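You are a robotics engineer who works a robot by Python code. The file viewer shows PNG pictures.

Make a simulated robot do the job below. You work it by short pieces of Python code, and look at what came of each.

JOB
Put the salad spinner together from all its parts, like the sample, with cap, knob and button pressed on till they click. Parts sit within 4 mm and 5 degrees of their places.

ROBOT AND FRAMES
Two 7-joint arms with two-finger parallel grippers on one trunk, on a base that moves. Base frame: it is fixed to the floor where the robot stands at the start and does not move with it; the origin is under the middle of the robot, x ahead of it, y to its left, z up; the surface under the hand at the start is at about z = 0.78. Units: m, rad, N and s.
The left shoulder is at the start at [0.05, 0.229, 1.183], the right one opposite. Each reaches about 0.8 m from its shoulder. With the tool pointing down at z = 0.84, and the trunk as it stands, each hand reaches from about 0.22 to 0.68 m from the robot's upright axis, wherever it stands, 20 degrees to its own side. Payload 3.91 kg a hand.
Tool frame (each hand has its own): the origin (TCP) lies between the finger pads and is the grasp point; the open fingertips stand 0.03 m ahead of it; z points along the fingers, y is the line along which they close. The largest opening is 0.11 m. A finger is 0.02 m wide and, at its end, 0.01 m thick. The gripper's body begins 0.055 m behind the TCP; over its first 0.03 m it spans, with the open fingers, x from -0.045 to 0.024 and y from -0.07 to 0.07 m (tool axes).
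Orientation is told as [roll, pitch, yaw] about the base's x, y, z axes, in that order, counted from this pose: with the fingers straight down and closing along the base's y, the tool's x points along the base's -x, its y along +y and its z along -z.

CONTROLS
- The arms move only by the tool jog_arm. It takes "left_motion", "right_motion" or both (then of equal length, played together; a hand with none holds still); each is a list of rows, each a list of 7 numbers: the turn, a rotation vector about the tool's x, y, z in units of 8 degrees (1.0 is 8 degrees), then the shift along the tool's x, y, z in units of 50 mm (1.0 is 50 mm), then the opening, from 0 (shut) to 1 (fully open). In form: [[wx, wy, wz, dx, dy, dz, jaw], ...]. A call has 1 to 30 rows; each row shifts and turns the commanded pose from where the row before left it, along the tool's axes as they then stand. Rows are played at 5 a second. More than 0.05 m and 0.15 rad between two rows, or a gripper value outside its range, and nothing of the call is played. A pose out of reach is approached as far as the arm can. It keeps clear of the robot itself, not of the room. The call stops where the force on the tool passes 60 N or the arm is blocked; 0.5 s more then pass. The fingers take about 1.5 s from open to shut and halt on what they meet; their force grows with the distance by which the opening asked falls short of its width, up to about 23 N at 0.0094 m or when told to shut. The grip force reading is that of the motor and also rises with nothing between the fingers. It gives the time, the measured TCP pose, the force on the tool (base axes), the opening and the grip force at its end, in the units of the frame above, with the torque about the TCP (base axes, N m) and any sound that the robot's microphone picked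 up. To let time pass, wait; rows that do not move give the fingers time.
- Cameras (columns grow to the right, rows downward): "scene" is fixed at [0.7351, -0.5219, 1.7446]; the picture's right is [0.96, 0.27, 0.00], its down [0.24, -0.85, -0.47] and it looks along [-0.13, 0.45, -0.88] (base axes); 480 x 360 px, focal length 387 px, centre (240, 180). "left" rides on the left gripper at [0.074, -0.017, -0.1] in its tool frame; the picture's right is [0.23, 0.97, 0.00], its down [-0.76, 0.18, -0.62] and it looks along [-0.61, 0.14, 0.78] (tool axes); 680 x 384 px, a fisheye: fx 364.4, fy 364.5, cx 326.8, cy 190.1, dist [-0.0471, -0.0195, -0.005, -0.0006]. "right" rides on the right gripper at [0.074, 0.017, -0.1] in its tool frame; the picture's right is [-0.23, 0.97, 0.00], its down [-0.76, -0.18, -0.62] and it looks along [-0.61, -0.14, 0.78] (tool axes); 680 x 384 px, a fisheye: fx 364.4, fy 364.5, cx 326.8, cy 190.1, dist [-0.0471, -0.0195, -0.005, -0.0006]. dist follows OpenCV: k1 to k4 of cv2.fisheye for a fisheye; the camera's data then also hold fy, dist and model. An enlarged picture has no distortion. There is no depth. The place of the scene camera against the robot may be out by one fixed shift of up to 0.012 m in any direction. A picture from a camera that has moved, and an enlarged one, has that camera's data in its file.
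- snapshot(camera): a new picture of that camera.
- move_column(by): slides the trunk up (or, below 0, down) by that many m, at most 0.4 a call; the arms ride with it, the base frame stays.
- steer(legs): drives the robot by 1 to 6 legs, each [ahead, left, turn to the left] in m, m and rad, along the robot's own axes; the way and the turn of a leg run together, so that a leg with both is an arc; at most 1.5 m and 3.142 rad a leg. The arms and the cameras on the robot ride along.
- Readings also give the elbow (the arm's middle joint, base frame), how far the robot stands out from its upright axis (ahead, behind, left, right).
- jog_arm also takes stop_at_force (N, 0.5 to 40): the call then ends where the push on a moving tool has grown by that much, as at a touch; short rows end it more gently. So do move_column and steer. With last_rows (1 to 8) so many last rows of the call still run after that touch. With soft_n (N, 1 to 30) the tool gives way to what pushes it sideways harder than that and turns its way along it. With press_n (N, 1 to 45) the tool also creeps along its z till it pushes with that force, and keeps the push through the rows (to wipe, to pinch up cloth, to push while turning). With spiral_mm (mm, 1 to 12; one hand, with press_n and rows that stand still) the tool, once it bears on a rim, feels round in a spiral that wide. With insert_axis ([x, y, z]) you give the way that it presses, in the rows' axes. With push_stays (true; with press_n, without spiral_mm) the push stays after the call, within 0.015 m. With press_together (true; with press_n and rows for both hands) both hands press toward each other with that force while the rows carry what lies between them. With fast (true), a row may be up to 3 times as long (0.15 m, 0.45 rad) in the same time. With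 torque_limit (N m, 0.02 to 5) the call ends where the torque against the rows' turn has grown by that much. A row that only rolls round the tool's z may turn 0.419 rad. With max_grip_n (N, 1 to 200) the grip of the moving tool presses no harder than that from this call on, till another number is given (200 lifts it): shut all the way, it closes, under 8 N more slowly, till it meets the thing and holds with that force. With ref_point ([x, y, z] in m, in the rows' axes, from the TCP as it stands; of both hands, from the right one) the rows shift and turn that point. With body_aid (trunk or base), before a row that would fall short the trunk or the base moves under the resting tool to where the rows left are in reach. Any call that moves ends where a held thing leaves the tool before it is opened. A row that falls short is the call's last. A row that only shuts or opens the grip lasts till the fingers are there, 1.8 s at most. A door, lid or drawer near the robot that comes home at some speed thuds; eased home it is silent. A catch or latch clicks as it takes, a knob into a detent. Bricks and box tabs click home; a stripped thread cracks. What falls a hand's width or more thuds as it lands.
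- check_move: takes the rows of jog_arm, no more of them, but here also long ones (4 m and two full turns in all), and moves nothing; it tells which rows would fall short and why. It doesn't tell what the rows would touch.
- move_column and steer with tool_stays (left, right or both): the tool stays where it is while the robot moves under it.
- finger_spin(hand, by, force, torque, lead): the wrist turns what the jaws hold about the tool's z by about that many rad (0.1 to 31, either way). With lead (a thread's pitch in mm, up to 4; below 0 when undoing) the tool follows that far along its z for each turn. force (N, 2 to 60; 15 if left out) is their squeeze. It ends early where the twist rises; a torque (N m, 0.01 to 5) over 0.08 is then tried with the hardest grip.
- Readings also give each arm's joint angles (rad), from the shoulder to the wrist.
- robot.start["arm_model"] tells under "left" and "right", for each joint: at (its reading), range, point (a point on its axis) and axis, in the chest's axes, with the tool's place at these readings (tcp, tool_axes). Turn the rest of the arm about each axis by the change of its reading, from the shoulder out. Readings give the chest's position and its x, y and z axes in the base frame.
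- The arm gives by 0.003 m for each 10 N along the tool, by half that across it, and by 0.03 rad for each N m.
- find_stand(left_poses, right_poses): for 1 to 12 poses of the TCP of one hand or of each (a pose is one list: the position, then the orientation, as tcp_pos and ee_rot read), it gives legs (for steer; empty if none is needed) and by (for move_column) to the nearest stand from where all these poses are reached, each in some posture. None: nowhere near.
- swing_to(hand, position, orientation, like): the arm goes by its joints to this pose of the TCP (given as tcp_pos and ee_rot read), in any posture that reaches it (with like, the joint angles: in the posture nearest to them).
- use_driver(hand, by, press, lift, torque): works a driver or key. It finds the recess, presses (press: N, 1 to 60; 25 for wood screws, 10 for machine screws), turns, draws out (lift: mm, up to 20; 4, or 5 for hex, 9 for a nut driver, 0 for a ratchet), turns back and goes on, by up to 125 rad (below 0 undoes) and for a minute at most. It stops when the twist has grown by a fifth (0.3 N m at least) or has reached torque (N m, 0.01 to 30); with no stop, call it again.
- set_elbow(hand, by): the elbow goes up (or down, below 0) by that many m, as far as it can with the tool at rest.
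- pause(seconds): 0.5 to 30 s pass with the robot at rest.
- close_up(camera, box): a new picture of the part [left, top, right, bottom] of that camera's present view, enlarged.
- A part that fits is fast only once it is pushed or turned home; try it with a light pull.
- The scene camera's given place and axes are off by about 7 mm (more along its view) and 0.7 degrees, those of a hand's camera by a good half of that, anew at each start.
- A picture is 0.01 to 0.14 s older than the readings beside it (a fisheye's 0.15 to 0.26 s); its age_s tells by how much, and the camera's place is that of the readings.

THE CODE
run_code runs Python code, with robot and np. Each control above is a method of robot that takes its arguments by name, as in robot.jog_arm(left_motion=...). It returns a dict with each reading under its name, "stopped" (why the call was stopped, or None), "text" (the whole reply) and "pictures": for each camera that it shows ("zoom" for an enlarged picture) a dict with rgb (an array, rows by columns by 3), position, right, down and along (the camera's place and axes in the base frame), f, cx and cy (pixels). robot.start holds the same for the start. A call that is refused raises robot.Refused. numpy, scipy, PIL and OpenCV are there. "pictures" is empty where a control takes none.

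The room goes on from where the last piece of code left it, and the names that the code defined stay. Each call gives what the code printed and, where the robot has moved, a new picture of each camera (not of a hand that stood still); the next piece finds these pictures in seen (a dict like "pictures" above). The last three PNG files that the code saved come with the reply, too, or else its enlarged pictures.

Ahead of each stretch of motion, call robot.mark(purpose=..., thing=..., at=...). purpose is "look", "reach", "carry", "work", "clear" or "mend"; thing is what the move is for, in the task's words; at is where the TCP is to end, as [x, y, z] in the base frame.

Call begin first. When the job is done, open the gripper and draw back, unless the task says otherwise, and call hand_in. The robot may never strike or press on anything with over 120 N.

Request:
begin()

```text
The code runs in /workdir/runs/start0.
t: 0.0
left_tcp_pos: [0.4725, 0.0856, 1.1023]
left_ee_rot: [0.001, 0.0, 0.0]
left_wrist_force: [1.1, -0.5, -0.5]
left_torque: [0.01, -0.01, -0.01]
left_finger_gap: 0.11
left_grip_force: 0.1
left_joint angles: [1.71, 0.443, -1.415, 1.569, 1.7, -1.785, 1.15]
left_elbow: [0.3376, 0.3428, 1.2265]
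right_tcp_pos: [0.3929, -0.2778, 1.1622]
right_ee_rot: [0.0, -0.002, -0.001]
right_wrist_force: [-0.4, 0.1, 0.5]
right_torque: [0.0, 0.01, -0.01]
right_finger_gap: 0.1102
right_grip_force: 0.0
right_joint angles: [-0.363, 2.335, 0.574, 1.911, -0.876, 1.417, -2.496]
right_elbow: [0.1436, -0.4441, 1.3858]
trunk travel left (down, up): [-0.403, 0.1]
robot x, y, heading: [0.0013, -0.004, 0.001]
stands out: [0.518, 0.295, 0.409, 0.52]
chest position: [0.0009, 0.0003, 1.1826]
chest axes: [[1.0, 0.0, 0.0], [0.0, 1.0, 0.0], [0.0, 0.0, 1.0]]
at 0 s; pictures: scene, right, left
```

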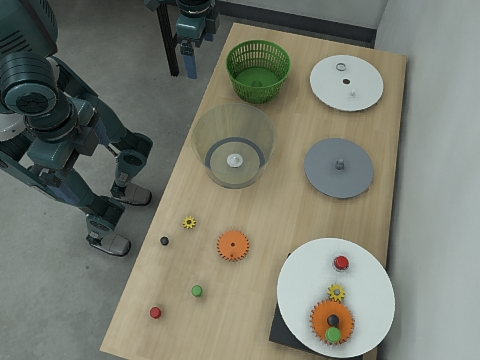

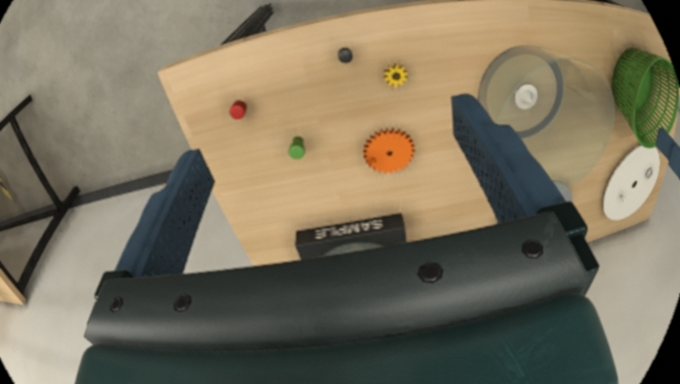

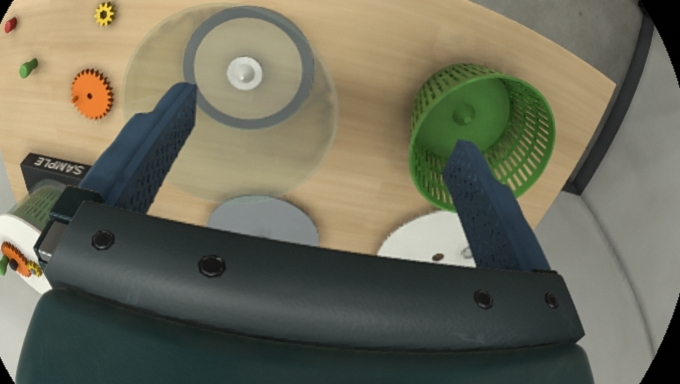

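```python
from PIL import Image
import json
print({k:(v if k not in('pictures','arm_model','text') else '...') for k,v in robot.start.items()})
print(robot.start['arm_model'])
for c,p in robot.start['pictures'].items():
    print(c,{k:v for k,v in p.items() if k!='rgb'})
def cu(cam,box,name):
    r=robot.close_up(camera=cam,box=box)
    p=r['pictures']['zoom']
    Image.fromarray(p['rgb']).save(name+'.png')
    return p
z1=cu('scene',[265,230,405,360],'a')
z2=cu('scene',[295,45,395,205],'b')
z3=cu('scene',[180,30,310,200],'c')
print({k:v for k,v in z1.items() if k!='rgb'}, z1['rgb'].shape)
```

```text
{'stopped': None, 'text': '...', 't': 0.0, 'left_tcp_pos': [0.4725, 0.0856, 1.1023], 'left_ee_rot': [0.001, 0.0, 0.0], 'left_wrist_force': [1.1, -0.5, -0.5], 'left_torque': [0.01, -0.01, -0.01], 'left_finger_gap': 0.11, 'left_grip_force': 0.1, 'left_joint angles': [1.71, 0.443, -1.415, 1.569, 1.7, -1.785, 1.15], 'left_elbow': [0.3376, 0.3428, 1.2265], 'right_tcp_pos': [0.3929, -0.2778, 1.1622], 'right_ee_rot': [0.0, -0.002, -0.001], 'right_wrist_force': [-0.4, 0.1, 0.5], 'right_torque': [0.0, 0.01, -0.01], 'right_finger_gap': 0.1102, 'right_grip_force': 0.0, 'right_joint angles': [-0.363, 2.335, 0.574, 1.911, -0.876, 1.417, -2.496], 'right_elbow': [0.1436, -0.4441, 1.3858], 'trunk travel left (down, up)': [-0.403, 0.1], 'robot x, y, heading': [0.0013, -0.004, 0.001], 'stands out': [0.518, 0.295, 0.409, 0.52], 'chest position': [0.0009, 0.0003, 1.1826], 'chest axes': [[1.0, 0.0, 0.0], [0.0, 1.0, 0.0], [0.0, 0.0, 1.0]], 'pictures': '...', 'arm_model': '...'}
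{'left': {'at': [1.71042, 0.44401, -1.41511, 1.56957, 1.6996, -1.7853, 1.14965], 'range': [[-1.15192, 2.96706], [-0.40143, 2.56563], [-2.56563, 2.56563], [0.03491, 2.51327], [-2.86234, 2.86234], [-2.00713, 2.00713], [-3.00197, 3.00197]], 'point': [[0.05, 0.1646, 0.0], [0.05, 0.229, 0.0], [0.1332, 0.2689, 0.0117], [0.3352, 0.3443, 0.0432], [0.3914, 0.2673, 0.0661], [0.473, 0.0854, 0.1096], [0.473, 0.0854, 0.0546]], 'axis': [[0.0, -1.0, 0.0], [-0.1392, 0.0, 0.9903], [-0.8943, -0.4295, -0.1257], [0.2035, -0.1401, -0.969], [-0.3997, 0.8916, -0.2128], [-0.9125, -0.409, 0.0001], [0.0001, 0.0, 1.0]], 'slides': [False, False, False, False, False, False, False], 'tcp': [0.473, 0.0854, -0.0804], 'tool_axes': [[-1.0, -0.0003, 0.0001], [-0.0003, 1.0, 0.0], [-0.0001, 0.0, -1.0]]}, 'right': {'at': [-0.36355, 2.33543, 0.57369, 1.91166, -0.87668, 1.41738, -2.49495], 'range': [[-1.15192, 2.96706], [-0.40143, 2.56563], [-2.56563, 2.56563], [0.03491, 2.51327], [-2.86234, 2.86234], [-2.00713, 2.00713], [-3.00197, 3.00197]], 'point': [[0.05, -0.1646, 0.0], [0.05, -0.229, 0.0], [0.0729, -0.2961, 0.0602], [0.1448, -0.4452, 0.2019], [0.2313, -0.3991, 0.1999], [0.3923, -0.2777, 0.1687], [0.3923, -0.2777, 0.1137]], 'axis': [[0.0, -1.0, 0.0], [-0.9346, 0.0, 0.3556], [0.2461, -0.7217, 0.647], [-0.2917, 0.5814, 0.7595], [0.7888, 0.5953, -0.1528], [-0.6024, 0.7982, 0.0], [0.0, 0.0, -1.0]], 'slides': [False, False, False, False, False, False, False], 'tcp': [0.3923, -0.2777, -0.0213], 'tool_axes': [[-1.0, 0.0001, 0.0], [0.0001, 1.0, 0.0], [0.0, 0.0, -1.0]]}}
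scene {'position': array([ 0.7351, -0.5219,  1.7446]), 'right': array([0.9624, 0.2717, 0.    ]), 'down': array([ 0.2397, -0.8489, -0.4711]), 'along': array([-0.128 ,  0.4534, -0.8821]), 'f': 387.2, 'cx': 240.0, 'cy': 180.0, 'age_s': 0.049}
right {'position': array([ 0.3175, -0.2613,  1.2618]), 'right': array([ 0.2268,  0.9739, -0.0013]), 'down': array([ 0.7621, -0.1765,  0.6229]), 'along': array([ 0.6065, -0.1423, -0.7822]), 'f': 364.4, 'cx': 326.8, 'cy': 190.1, 'fy': 364.5, 'dist': array([-0.0471, -0.0195, -0.005 , -0.0006]), 'model': 'fisheye', 'age_s': 0.232}
left {'position': array([0.4016, 0.0698, 1.2023]), 'right': array([-2.273e-01,  9.739e-01, -7.000e-04]), 'down': array([0.7608, 0.1779, 0.6241]), 'along': array([ 0.6079,  0.1414, -0.7813]), 'f': 364.4, 'cx': 326.8, 'cy': 190.1, 'fy': 364.5, 'dist': array([-0.0471, -0.0195, -0.005 , -0.0006]), 'model': 'fisheye', 'age_s': 0.209}
{'position': array([ 0.7351, -0.5219,  1.7446]), 'right': array([0.9624, 0.2717, 0.    ]), 'down': array([ 0.2397, -0.8489, -0.4711]), 'along': array([-0.128 ,  0.4534, -0.8821]), 'f': 1072.3, 'cx': -23.1, 'cy': -138.5, 'age_s': 0.049} (360, 480, 3)
at 0 s; pictures: a.png, b.png, c.png
```

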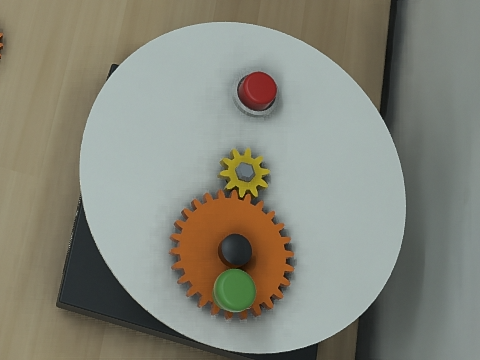

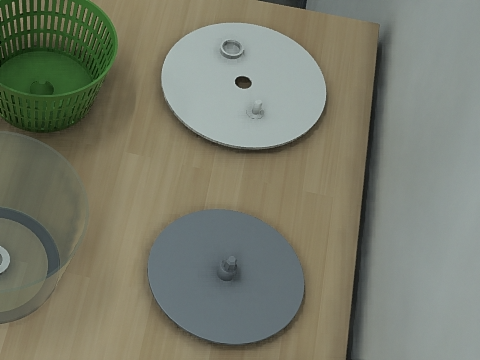

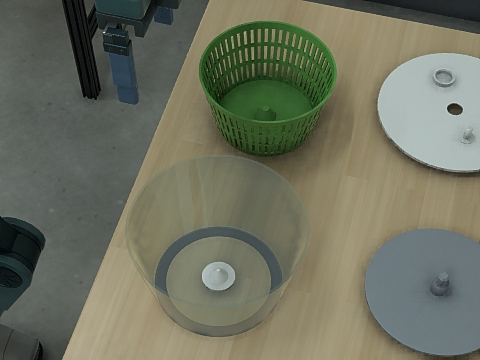

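```python
def big(p,name,s=2):
    im=Image.fromarray(p['rgb']); im=im.resize((im.width*s,im.height*s),Image.LANCZOS); im.save(name+'.png')
def cu(cam,box,name=None,s=2):
    r=robot.close_up(camera=cam,box=box)
    p=r['pictures']['zoom']
    if name: big(p,name,s)
    return p
zl=cu('scene',[306,52,386,112],'a')
zd=cu('scene',[298,137,378,199],'b')
zs=cu('scene',[300,280,380,350],'c')
```

```text
at 0 s; pictures: a.png, b.png, c.png
```

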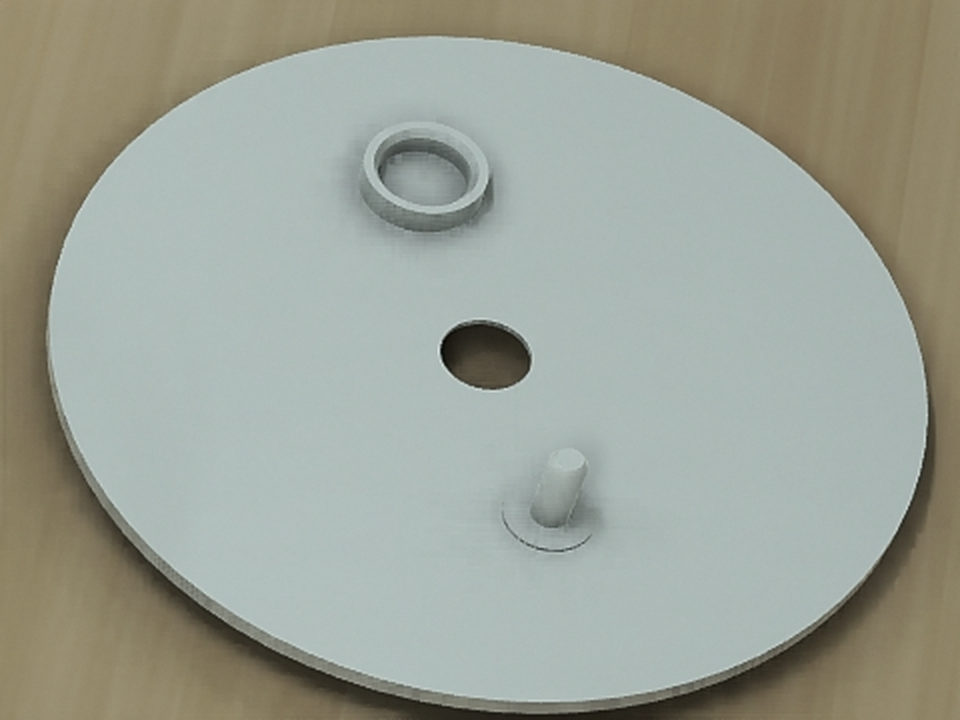

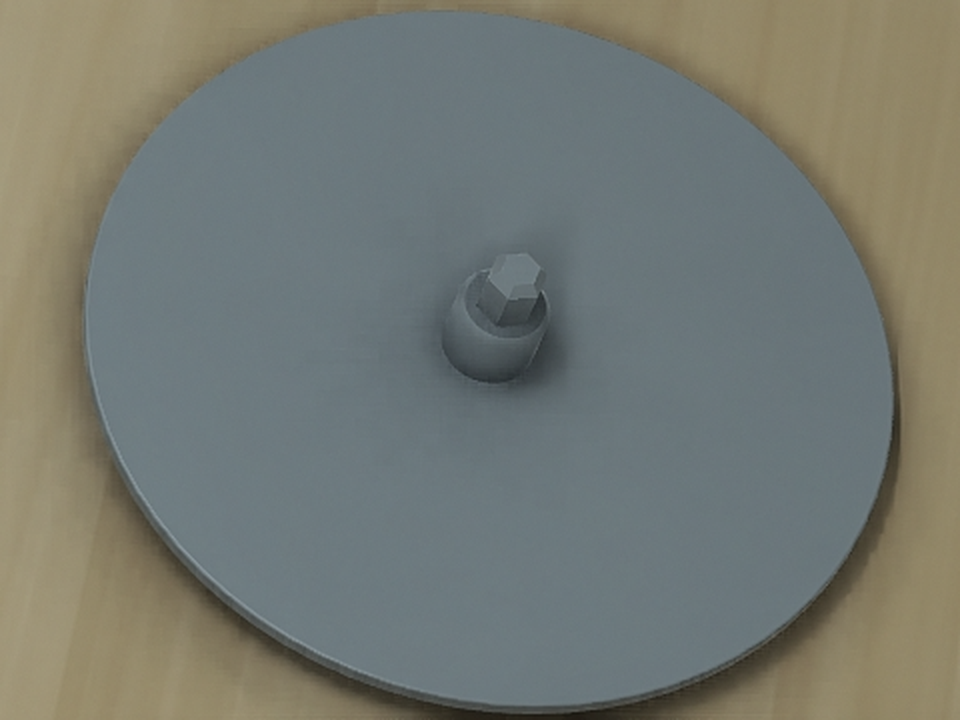

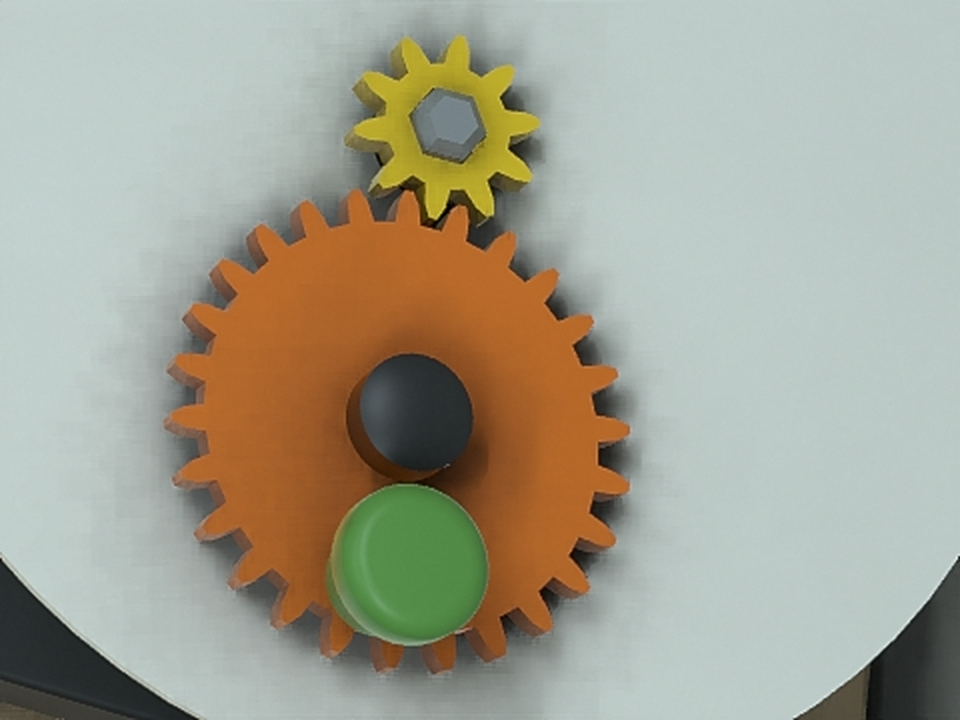

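```python
zg=cu('scene',[150,205,210,250],'a')
zo=cu('scene',[205,223,265,268],'b')
zk=cu('scene',[145,278,209,326],'c')
```

```text
at 0 s; pictures: a.png, b.png, c.png
```

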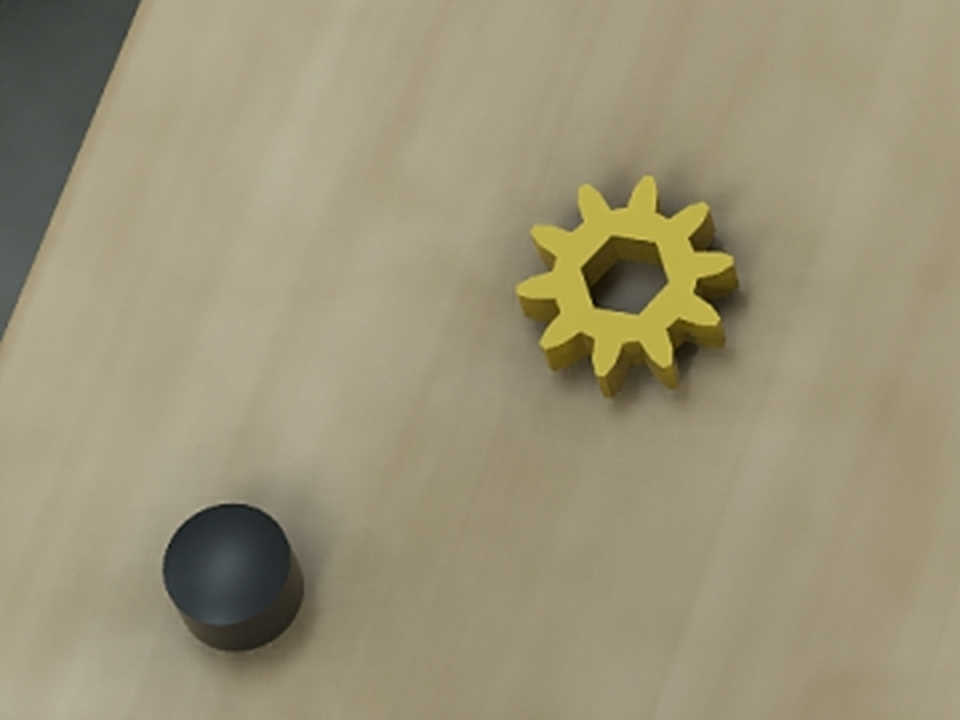

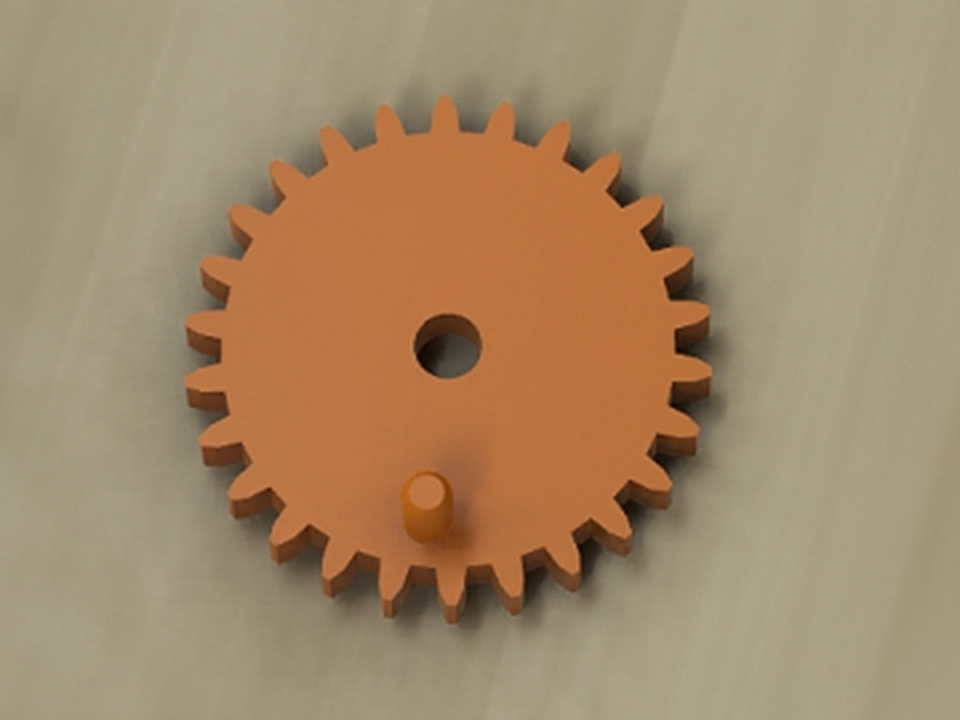

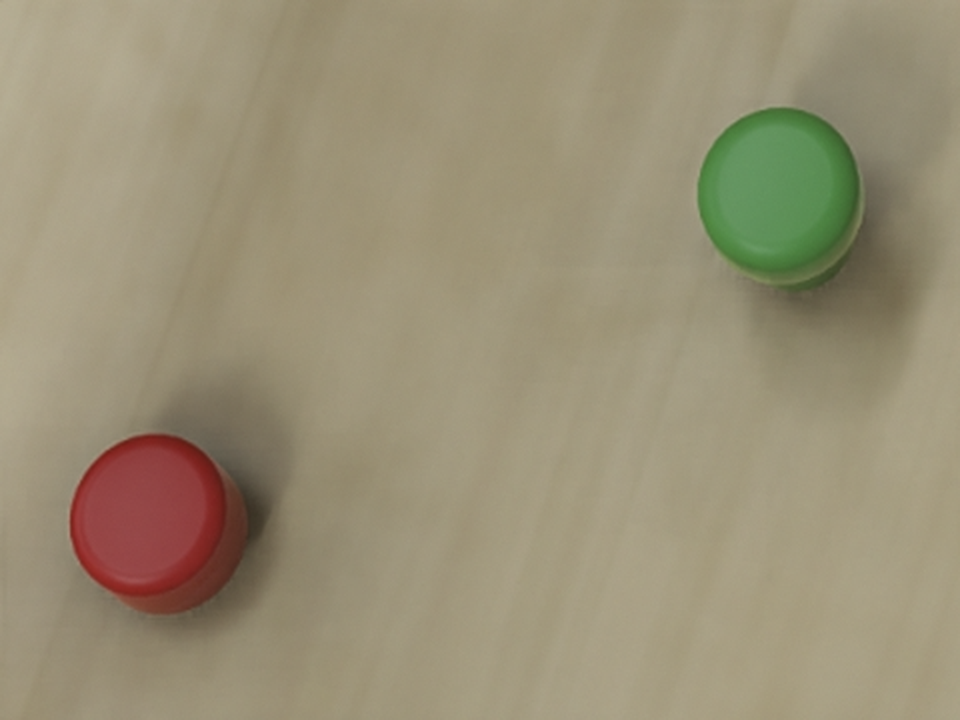

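```python
zs_l=cu('left',[0,140,130,310],'a')
zb_l=cu('left',[390,50,580,230],'b')
zw_l=cu('left',[110,0,350,210],'c')
print(zs_l['rgb'].shape)
```

```text
(680, 680, 3)
at 0 s; pictures: a.png, b.png, c.png
```

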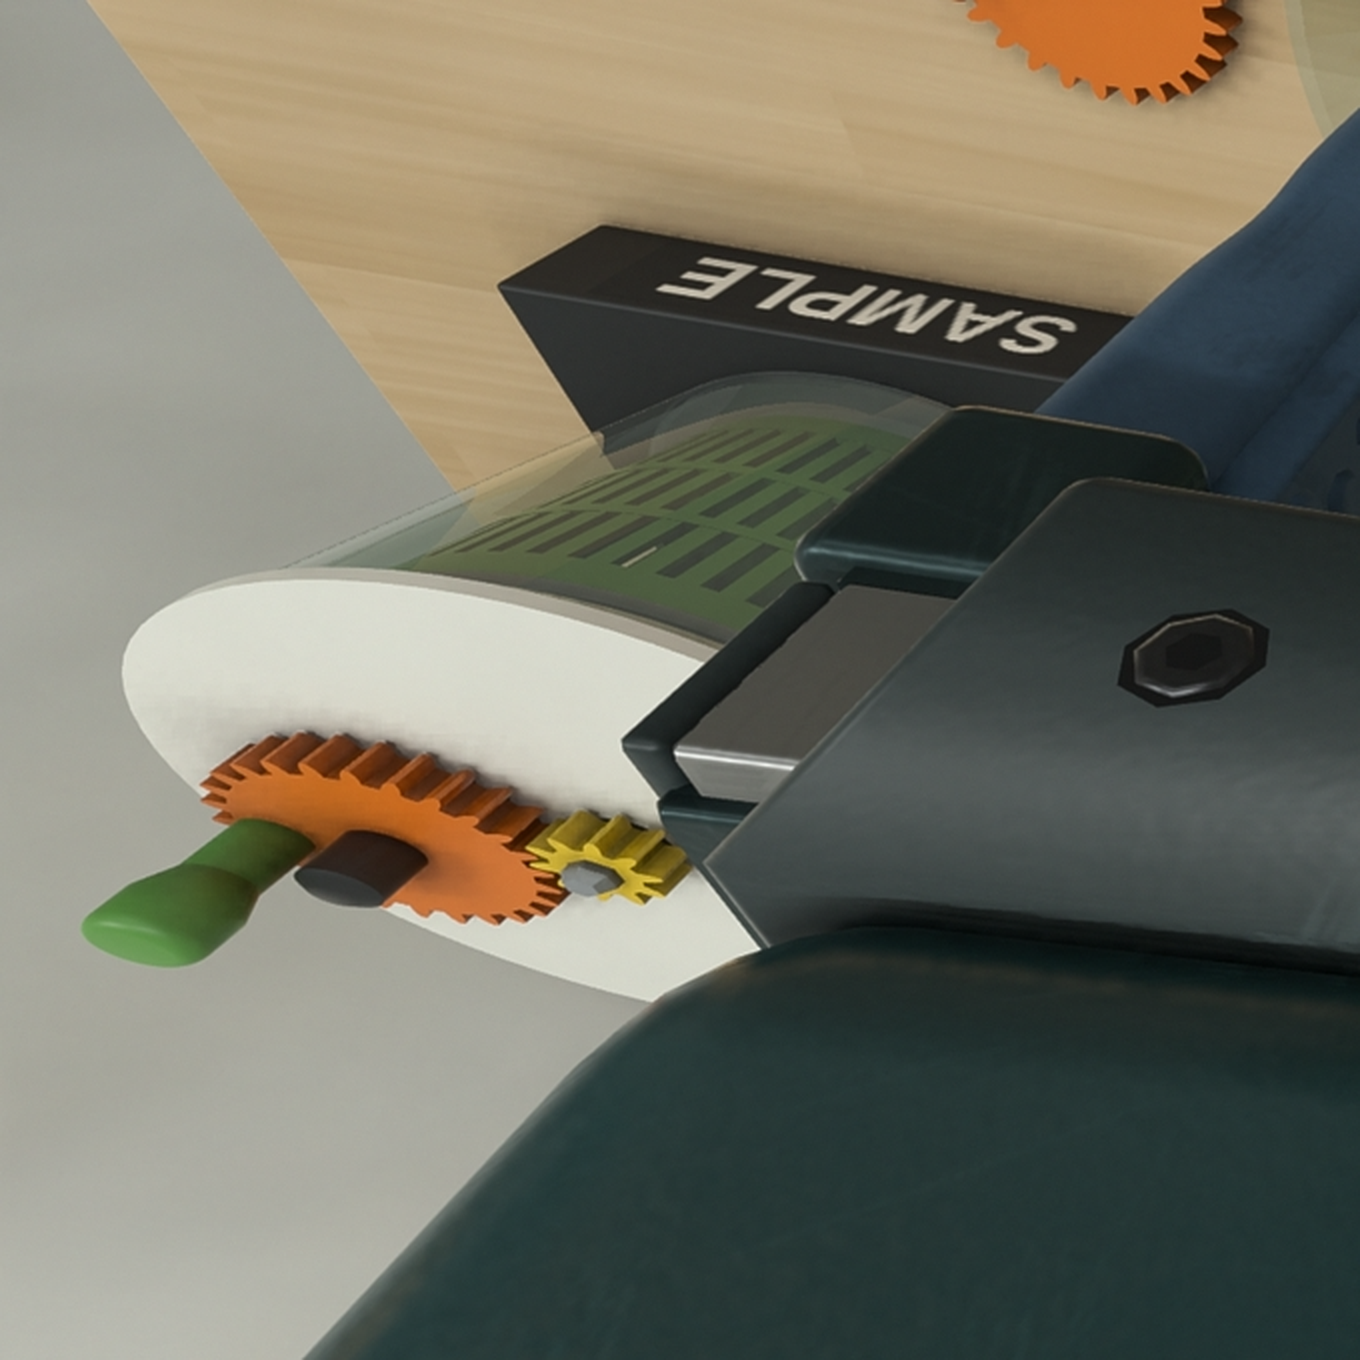

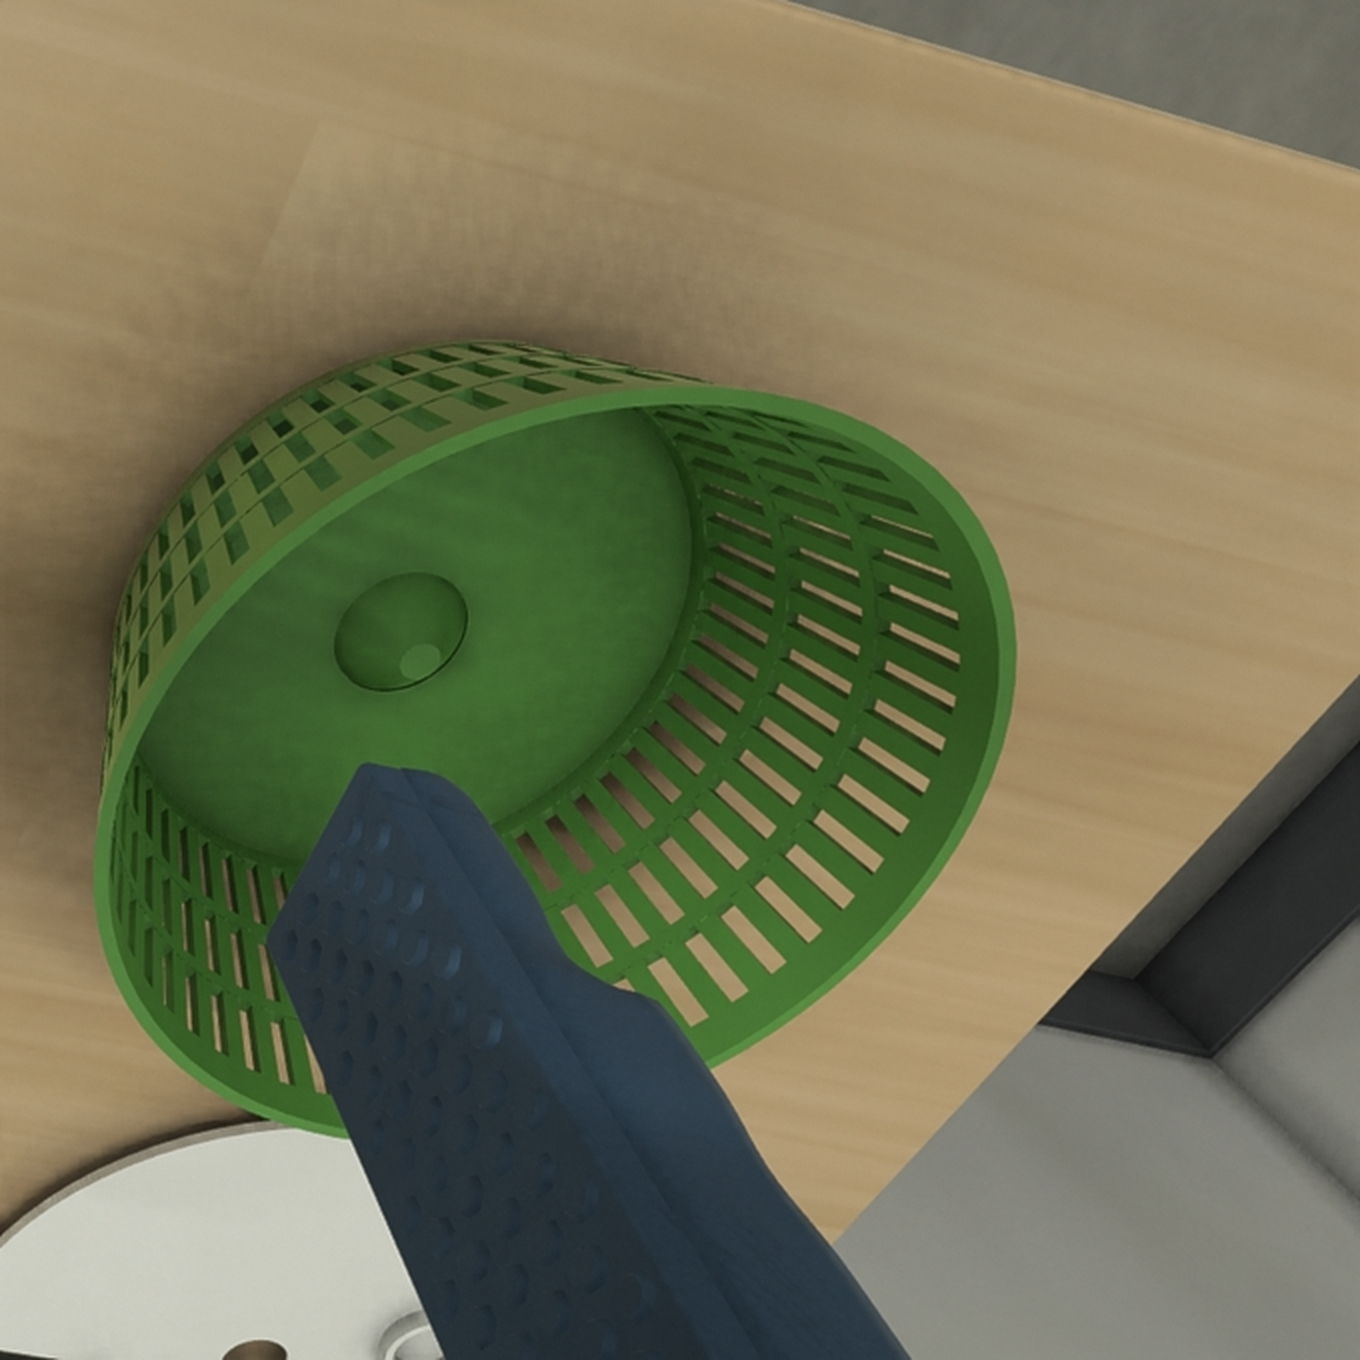

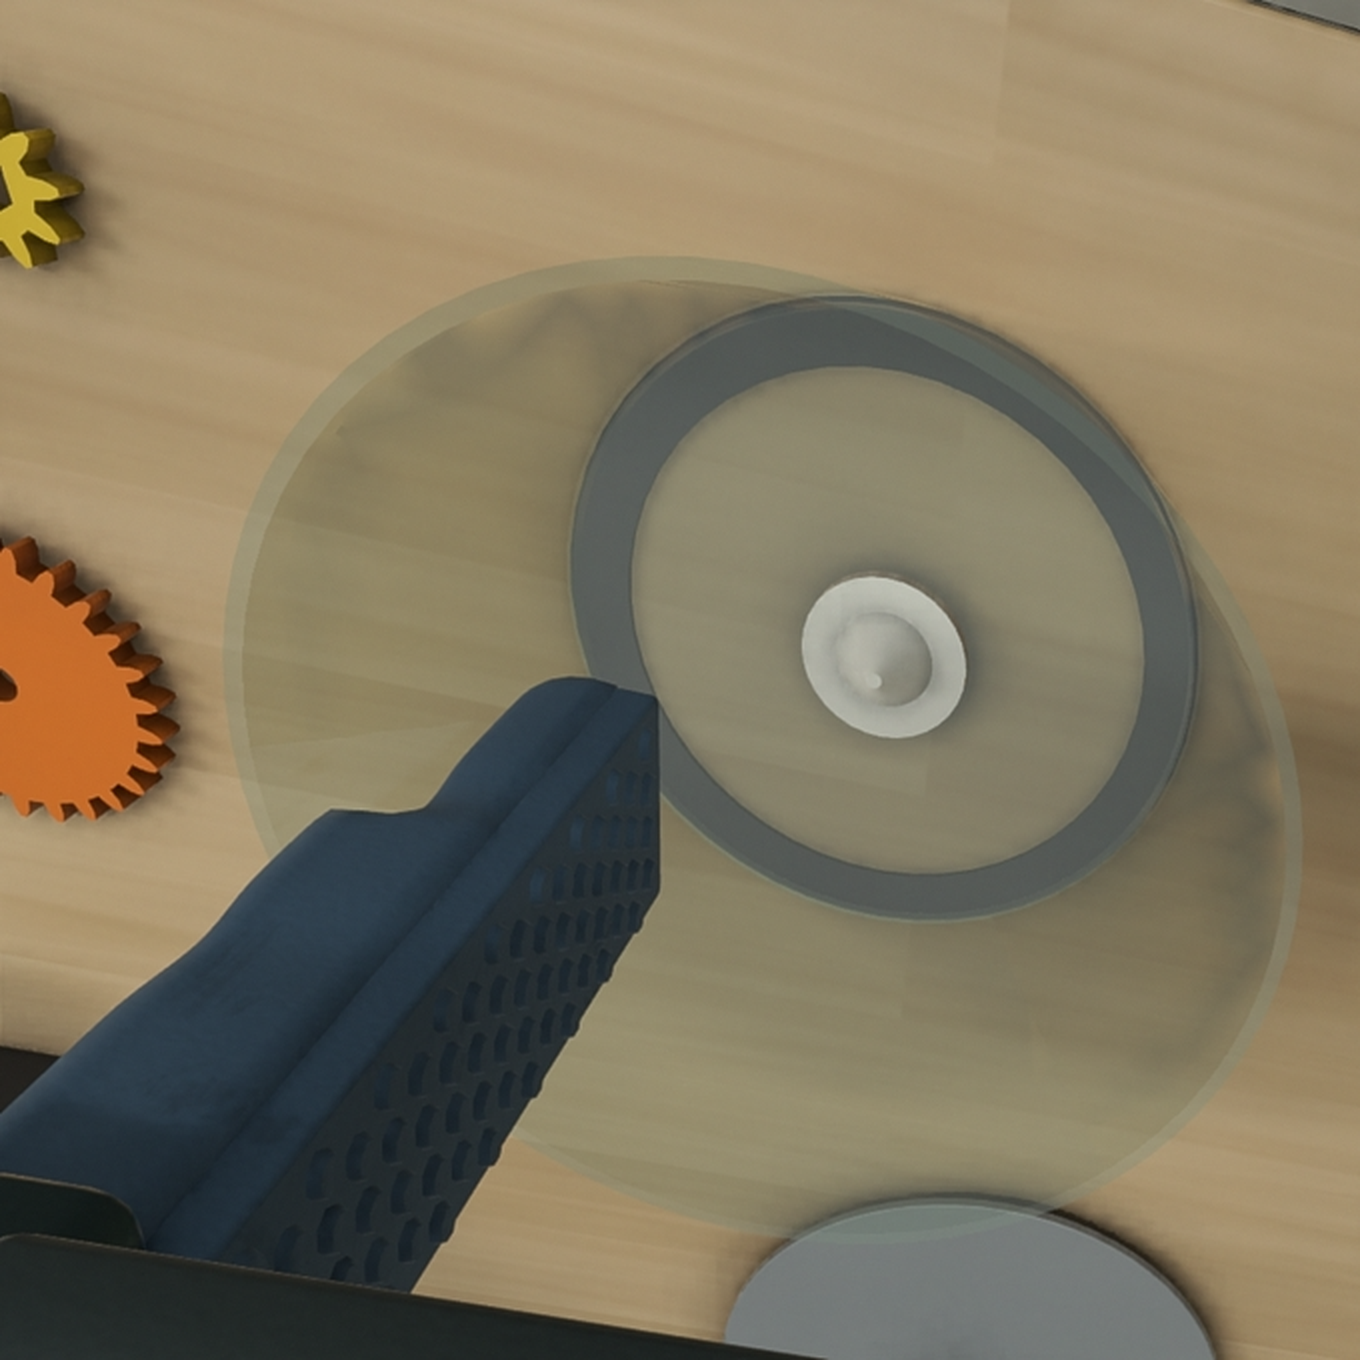

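```python
zk_r=cu('right',[210,90,330,170],'a')
zg_r=cu('right',[315,30,428,100],'b')
zo_r=cu('right',[335,118,448,182],'c')
```

```text
at 0 s; pictures: a.png, b.png, c.png
```

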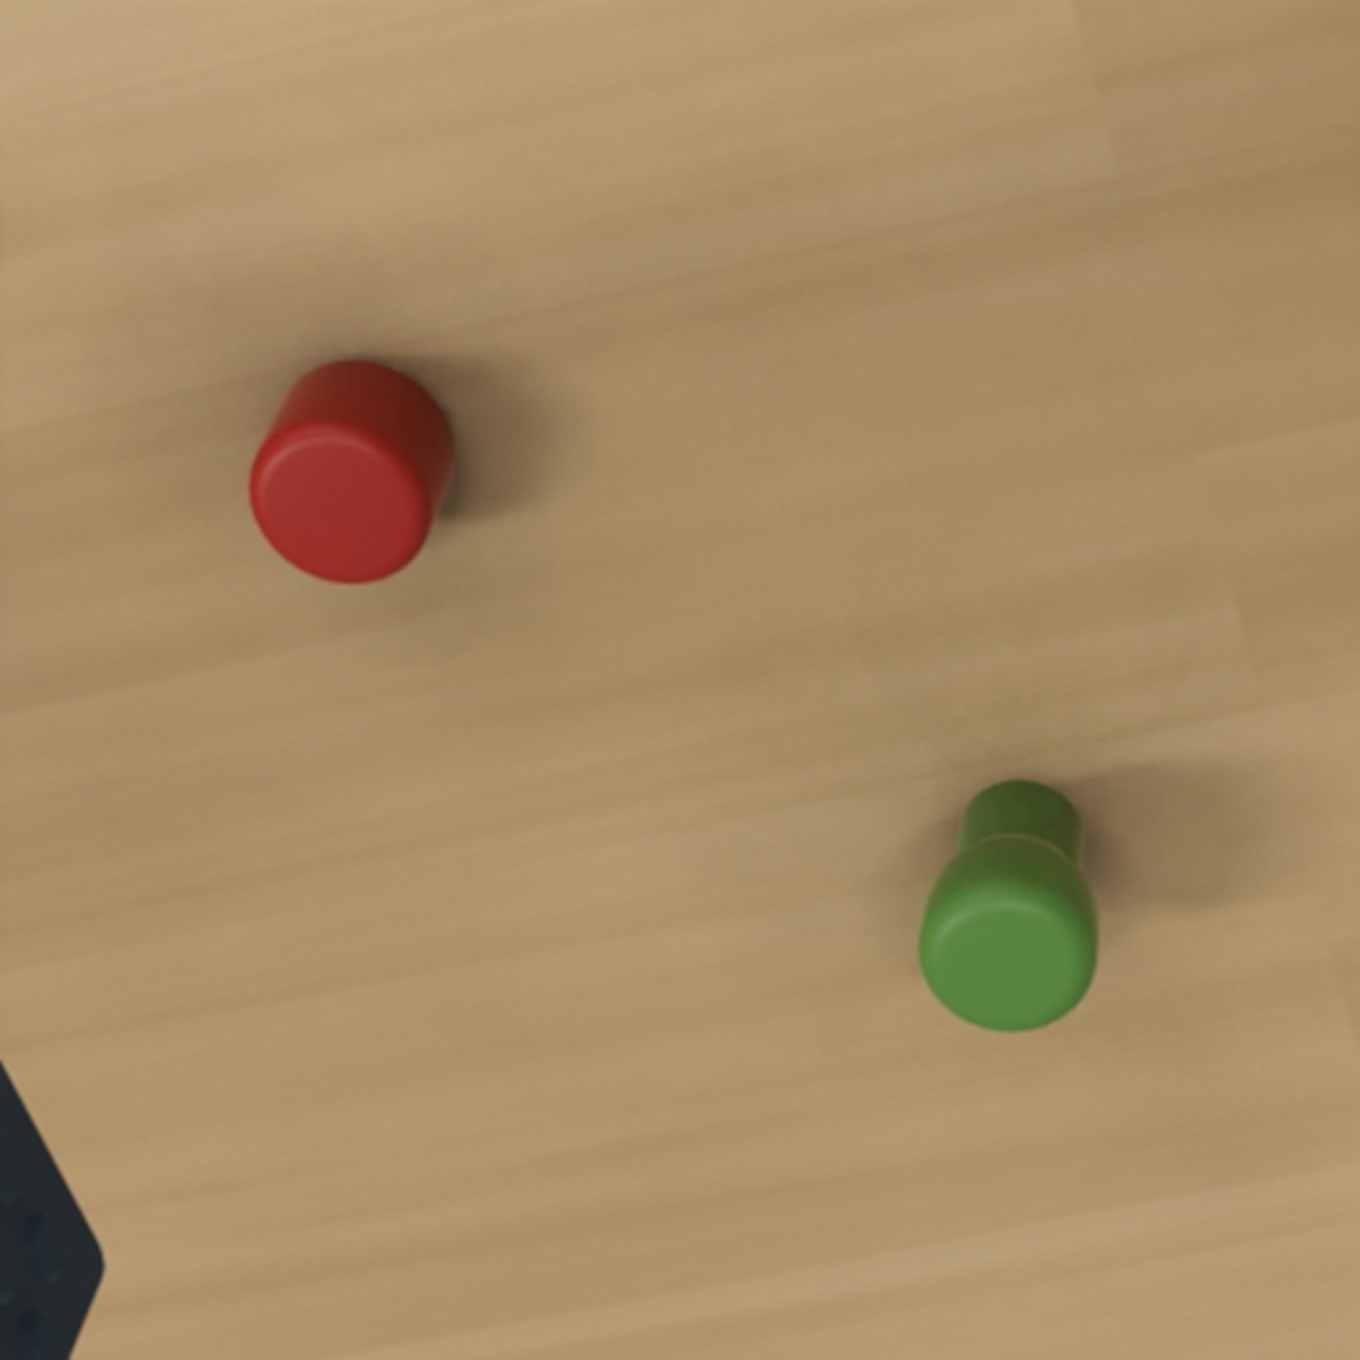

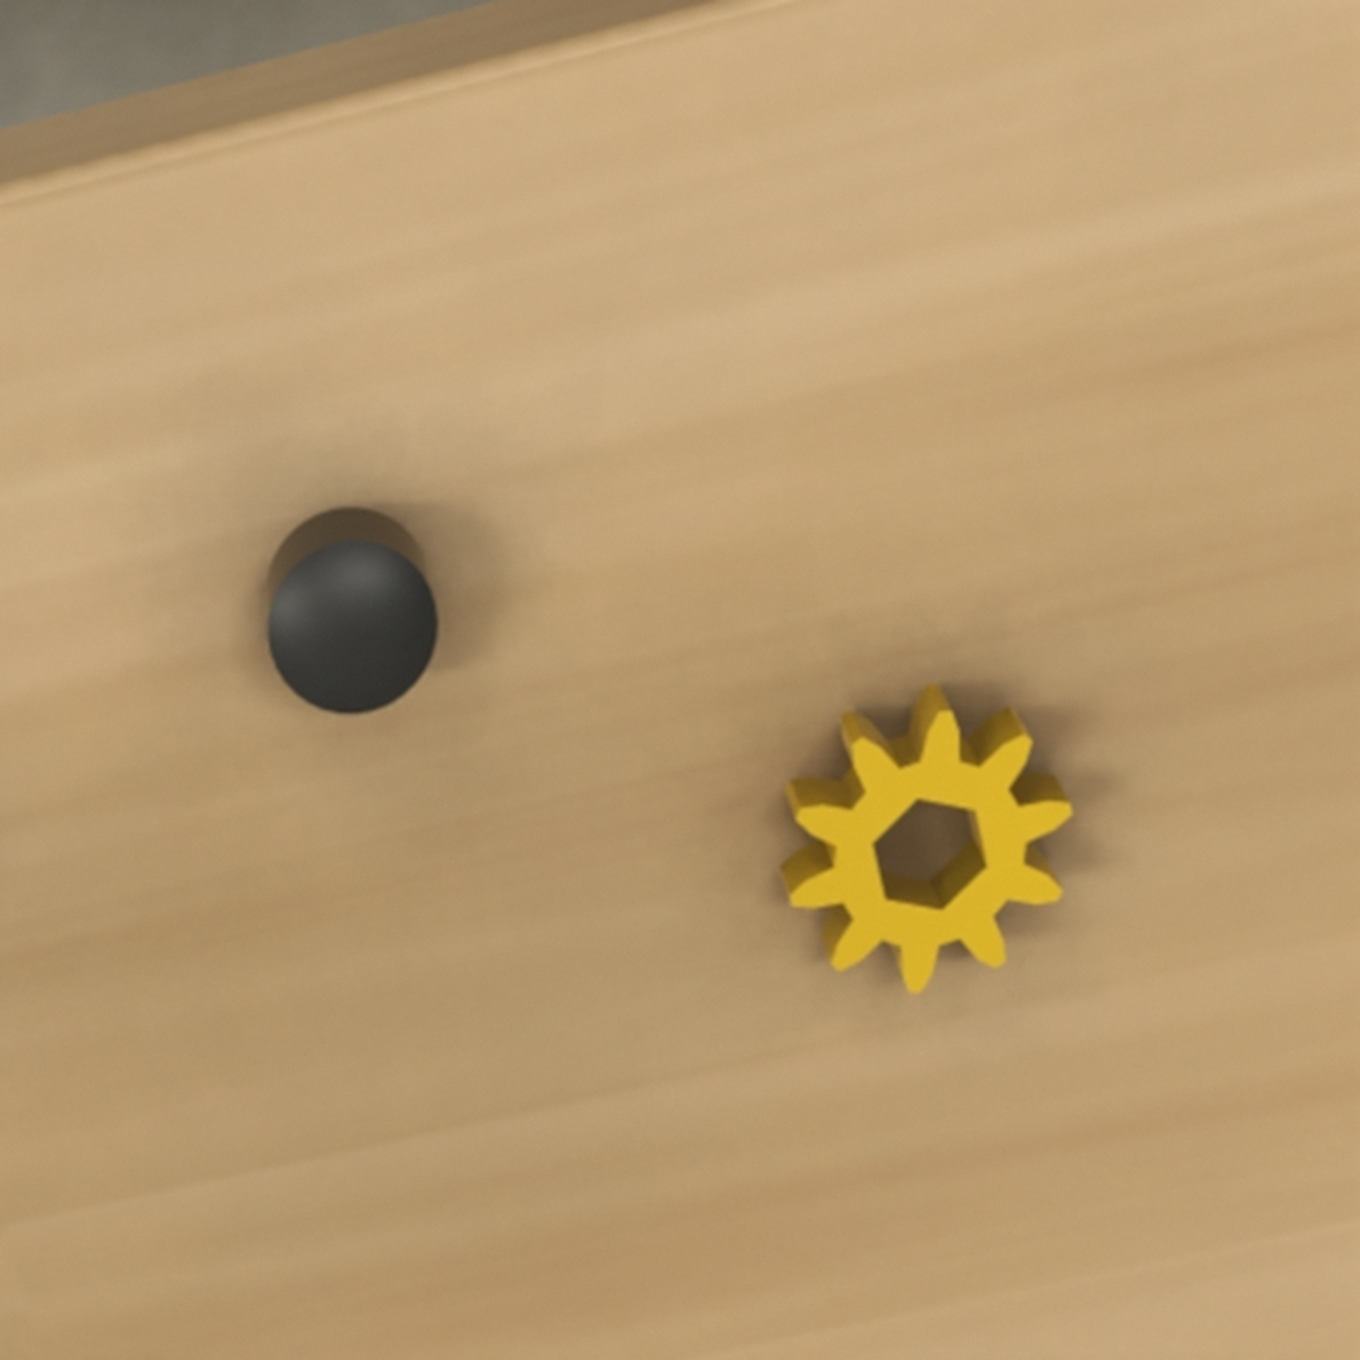

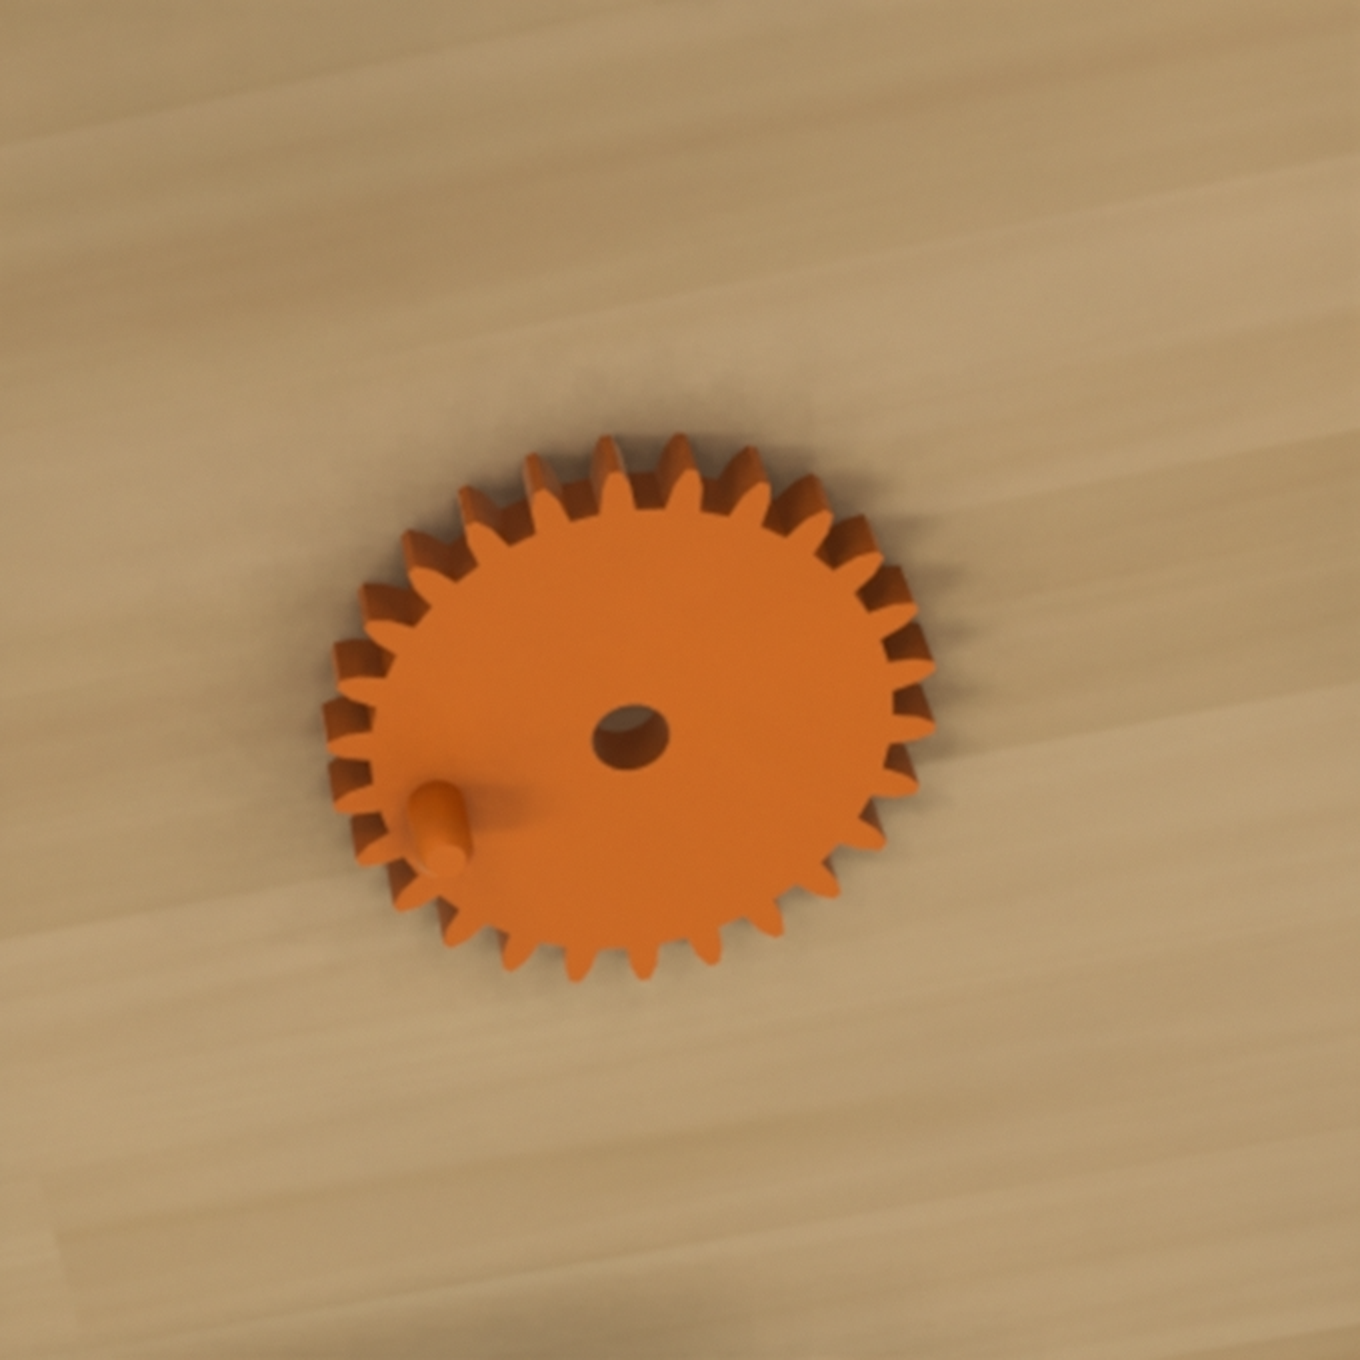

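```python
import cv2
from scipy.spatial.transform import Rotation as Rot
from scipy.optimize import least_squares
from scipy import ndimage as ndi
np.set_printoptions(precision=4,suppress=True,linewidth=150)
def camR(p):
    M=np.array([p['right'],p['down'],p['along']],float).T
    U,_,Vt=np.linalg.svd(M); return U@Vt
def ray(p,uv):
    uv=np.atleast_2d(np.array(uv,float))
    x=(uv[:,0]-p['cx'])/p['f']; y=(uv[:,1]-p['cy'])/p.get('fy',p['f'])
    if p.get('model')=='fisheye':
        td=np.hypot(x,y); t=td.copy(); k=p['dist']
        for _ in range(30): t=td/(1+k[0]*t**2+k[1]*t**4+k[2]*t**6+k[3]*t**8)
        s=np.sin(t)/np.maximum(td,1e-9); d=np.c_[x*s,y*s,np.cos(t)]
    else:
        d=np.c_[x,y,np.ones_like(x)]; d/=np.linalg.norm(d,axis=1)[:,None]
    return d@camR(p).T
def proj(p,X):
    X=np.atleast_2d(np.array(X,float)); c=(X-p['position'])@camR(p)
    if p.get('model')=='fisheye':
        r=np.hypot(c[:,0],c[:,1]); t=np.arctan2(r,c[:,2]); k=p['dist']
        td=t*(1+k[0]*t**2+k[1]*t**4+k[2]*t**6+k[3]*t**8); x=c[:,0]/r*td; y=c[:,1]/r*td
    else: x=c[:,0]/c[:,2]; y=c[:,1]/c[:,2]
    return np.c_[x*p['f']+p['cx'],y*p.get('fy',p['f'])+p['cy']]
def onz(p,uv,z):
    d=ray(p,uv); t=(z-p['position'][2])/d[:,2]; return (p['position']+d*t[:,None]).squeeze()
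def tri(obs):
    A=np.zeros((3,3));b=np.zeros(3);L=[]
    for p,uv in obs:
        d=ray(p,uv)[0]; P=np.eye(3)-np.outer(d,d); A+=P; b+=P@p['position']; L.append((P,p['position']))
    X=np.linalg.solve(A,b); return X,np.array([np.linalg.norm(P@(X-o)) for P,o in L])*1000
h=lambda u,v:(u/2,v/2)
print({k:v for k,v in zo_r.items() if k!='rgb'})
print('big gear hole',tri([(zo,h(447.5,346)),(zo_r,h(631,737))]))
print('big gear peg top',tri([(zo,h(427,492)),(zo_r,h(446,860))]))
print('pinion',tri([(zg,h(625,275)),(zg_r,h(930,854))]))
print('cap',tri([(zg,h(228,564)),(zg_r,h(353,626))]))
print('knob',tri([(zk,h(778,181)),(zk_r,h(1008,962))]))
print('button',tri([(zk,h(147,512)),(zk_r,h(339,506))]))
print('bowl pivot tip',tri([(z3,(220,270.5)),(zw_l,h(874,681))]))
print('bowl pivot base',tri([(z3,(218.5,276)),(zw_l,h(884,657))]))
print('basket cone',tri([(z3,(265.5,109)),(zb_l,h(420,662))]))
print('sample hex',tri([(zs,h(451,123)),(zs_l,h(585,882))]))
print('sample knob',tri([(zs,h(414,563)),(zs_l,h(140,940))]))
print('lid hole',onz(zl,h(486,355),0.795),'post',onz(zl,h(549,514),0.795),'ring',onz(zl,h(427,168),0.803))
print('disc',onz(zd,h(492,340),0.79))
```

```text
{'position': array([ 0.3175, -0.2613,  1.2618]), 'right': array([ 0.2268,  0.9739, -0.0013]), 'down': array([ 0.7621, -0.1765,  0.6229]), 'along': array([ 0.6065, -0.1423, -0.7822]), 'f': 2054.0, 'cx': -46.0, 'cy': 578.4, 'age_s': 0.232}
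big gear hole (array([ 0.6296, -0.2287,  0.8027]), array([7.5542, 7.5542]))
big gear peg top (array([ 0.6344, -0.2558,  0.8157]), array([7.2366, 7.2366]))
pinion (array([ 0.5044, -0.2033,  0.81  ]), array([6.9678, 6.9678]))
cap (array([ 0.4616, -0.2657,  0.815 ]), array([5.0806, 5.0806]))
knob (array([ 0.582 , -0.3621,  0.8275]), array([4.9073, 4.9073]))
button (array([ 0.5037, -0.4311,  0.8148]), array([2.2622, 2.2622]))
bowl pivot tip (array([0.5666, 0.0126, 0.8223]), array([5.0751, 5.0751]))
bowl pivot base (array([0.565 , 0.0122, 0.8088]), array([4.5708, 4.5708]))
basket cone (array([0.5553, 0.2916, 0.823 ]), array([8.358, 8.358]))
sample hex (array([ 0.8701, -0.3155,  0.9663]), array([6.3483, 6.3483]))
sample knob (array([ 0.8711, -0.3997,  0.9953]), array([5.4706, 5.4706]))
lid hole [0.8295 0.4047 0.795 ] post [0.8535 0.3546 0.795 ] ring [0.8034 0.4592 0.803 ]
disc [0.856  0.0881 0.79  ]
at 0 s; pictures: none, as the robot has not moved
```

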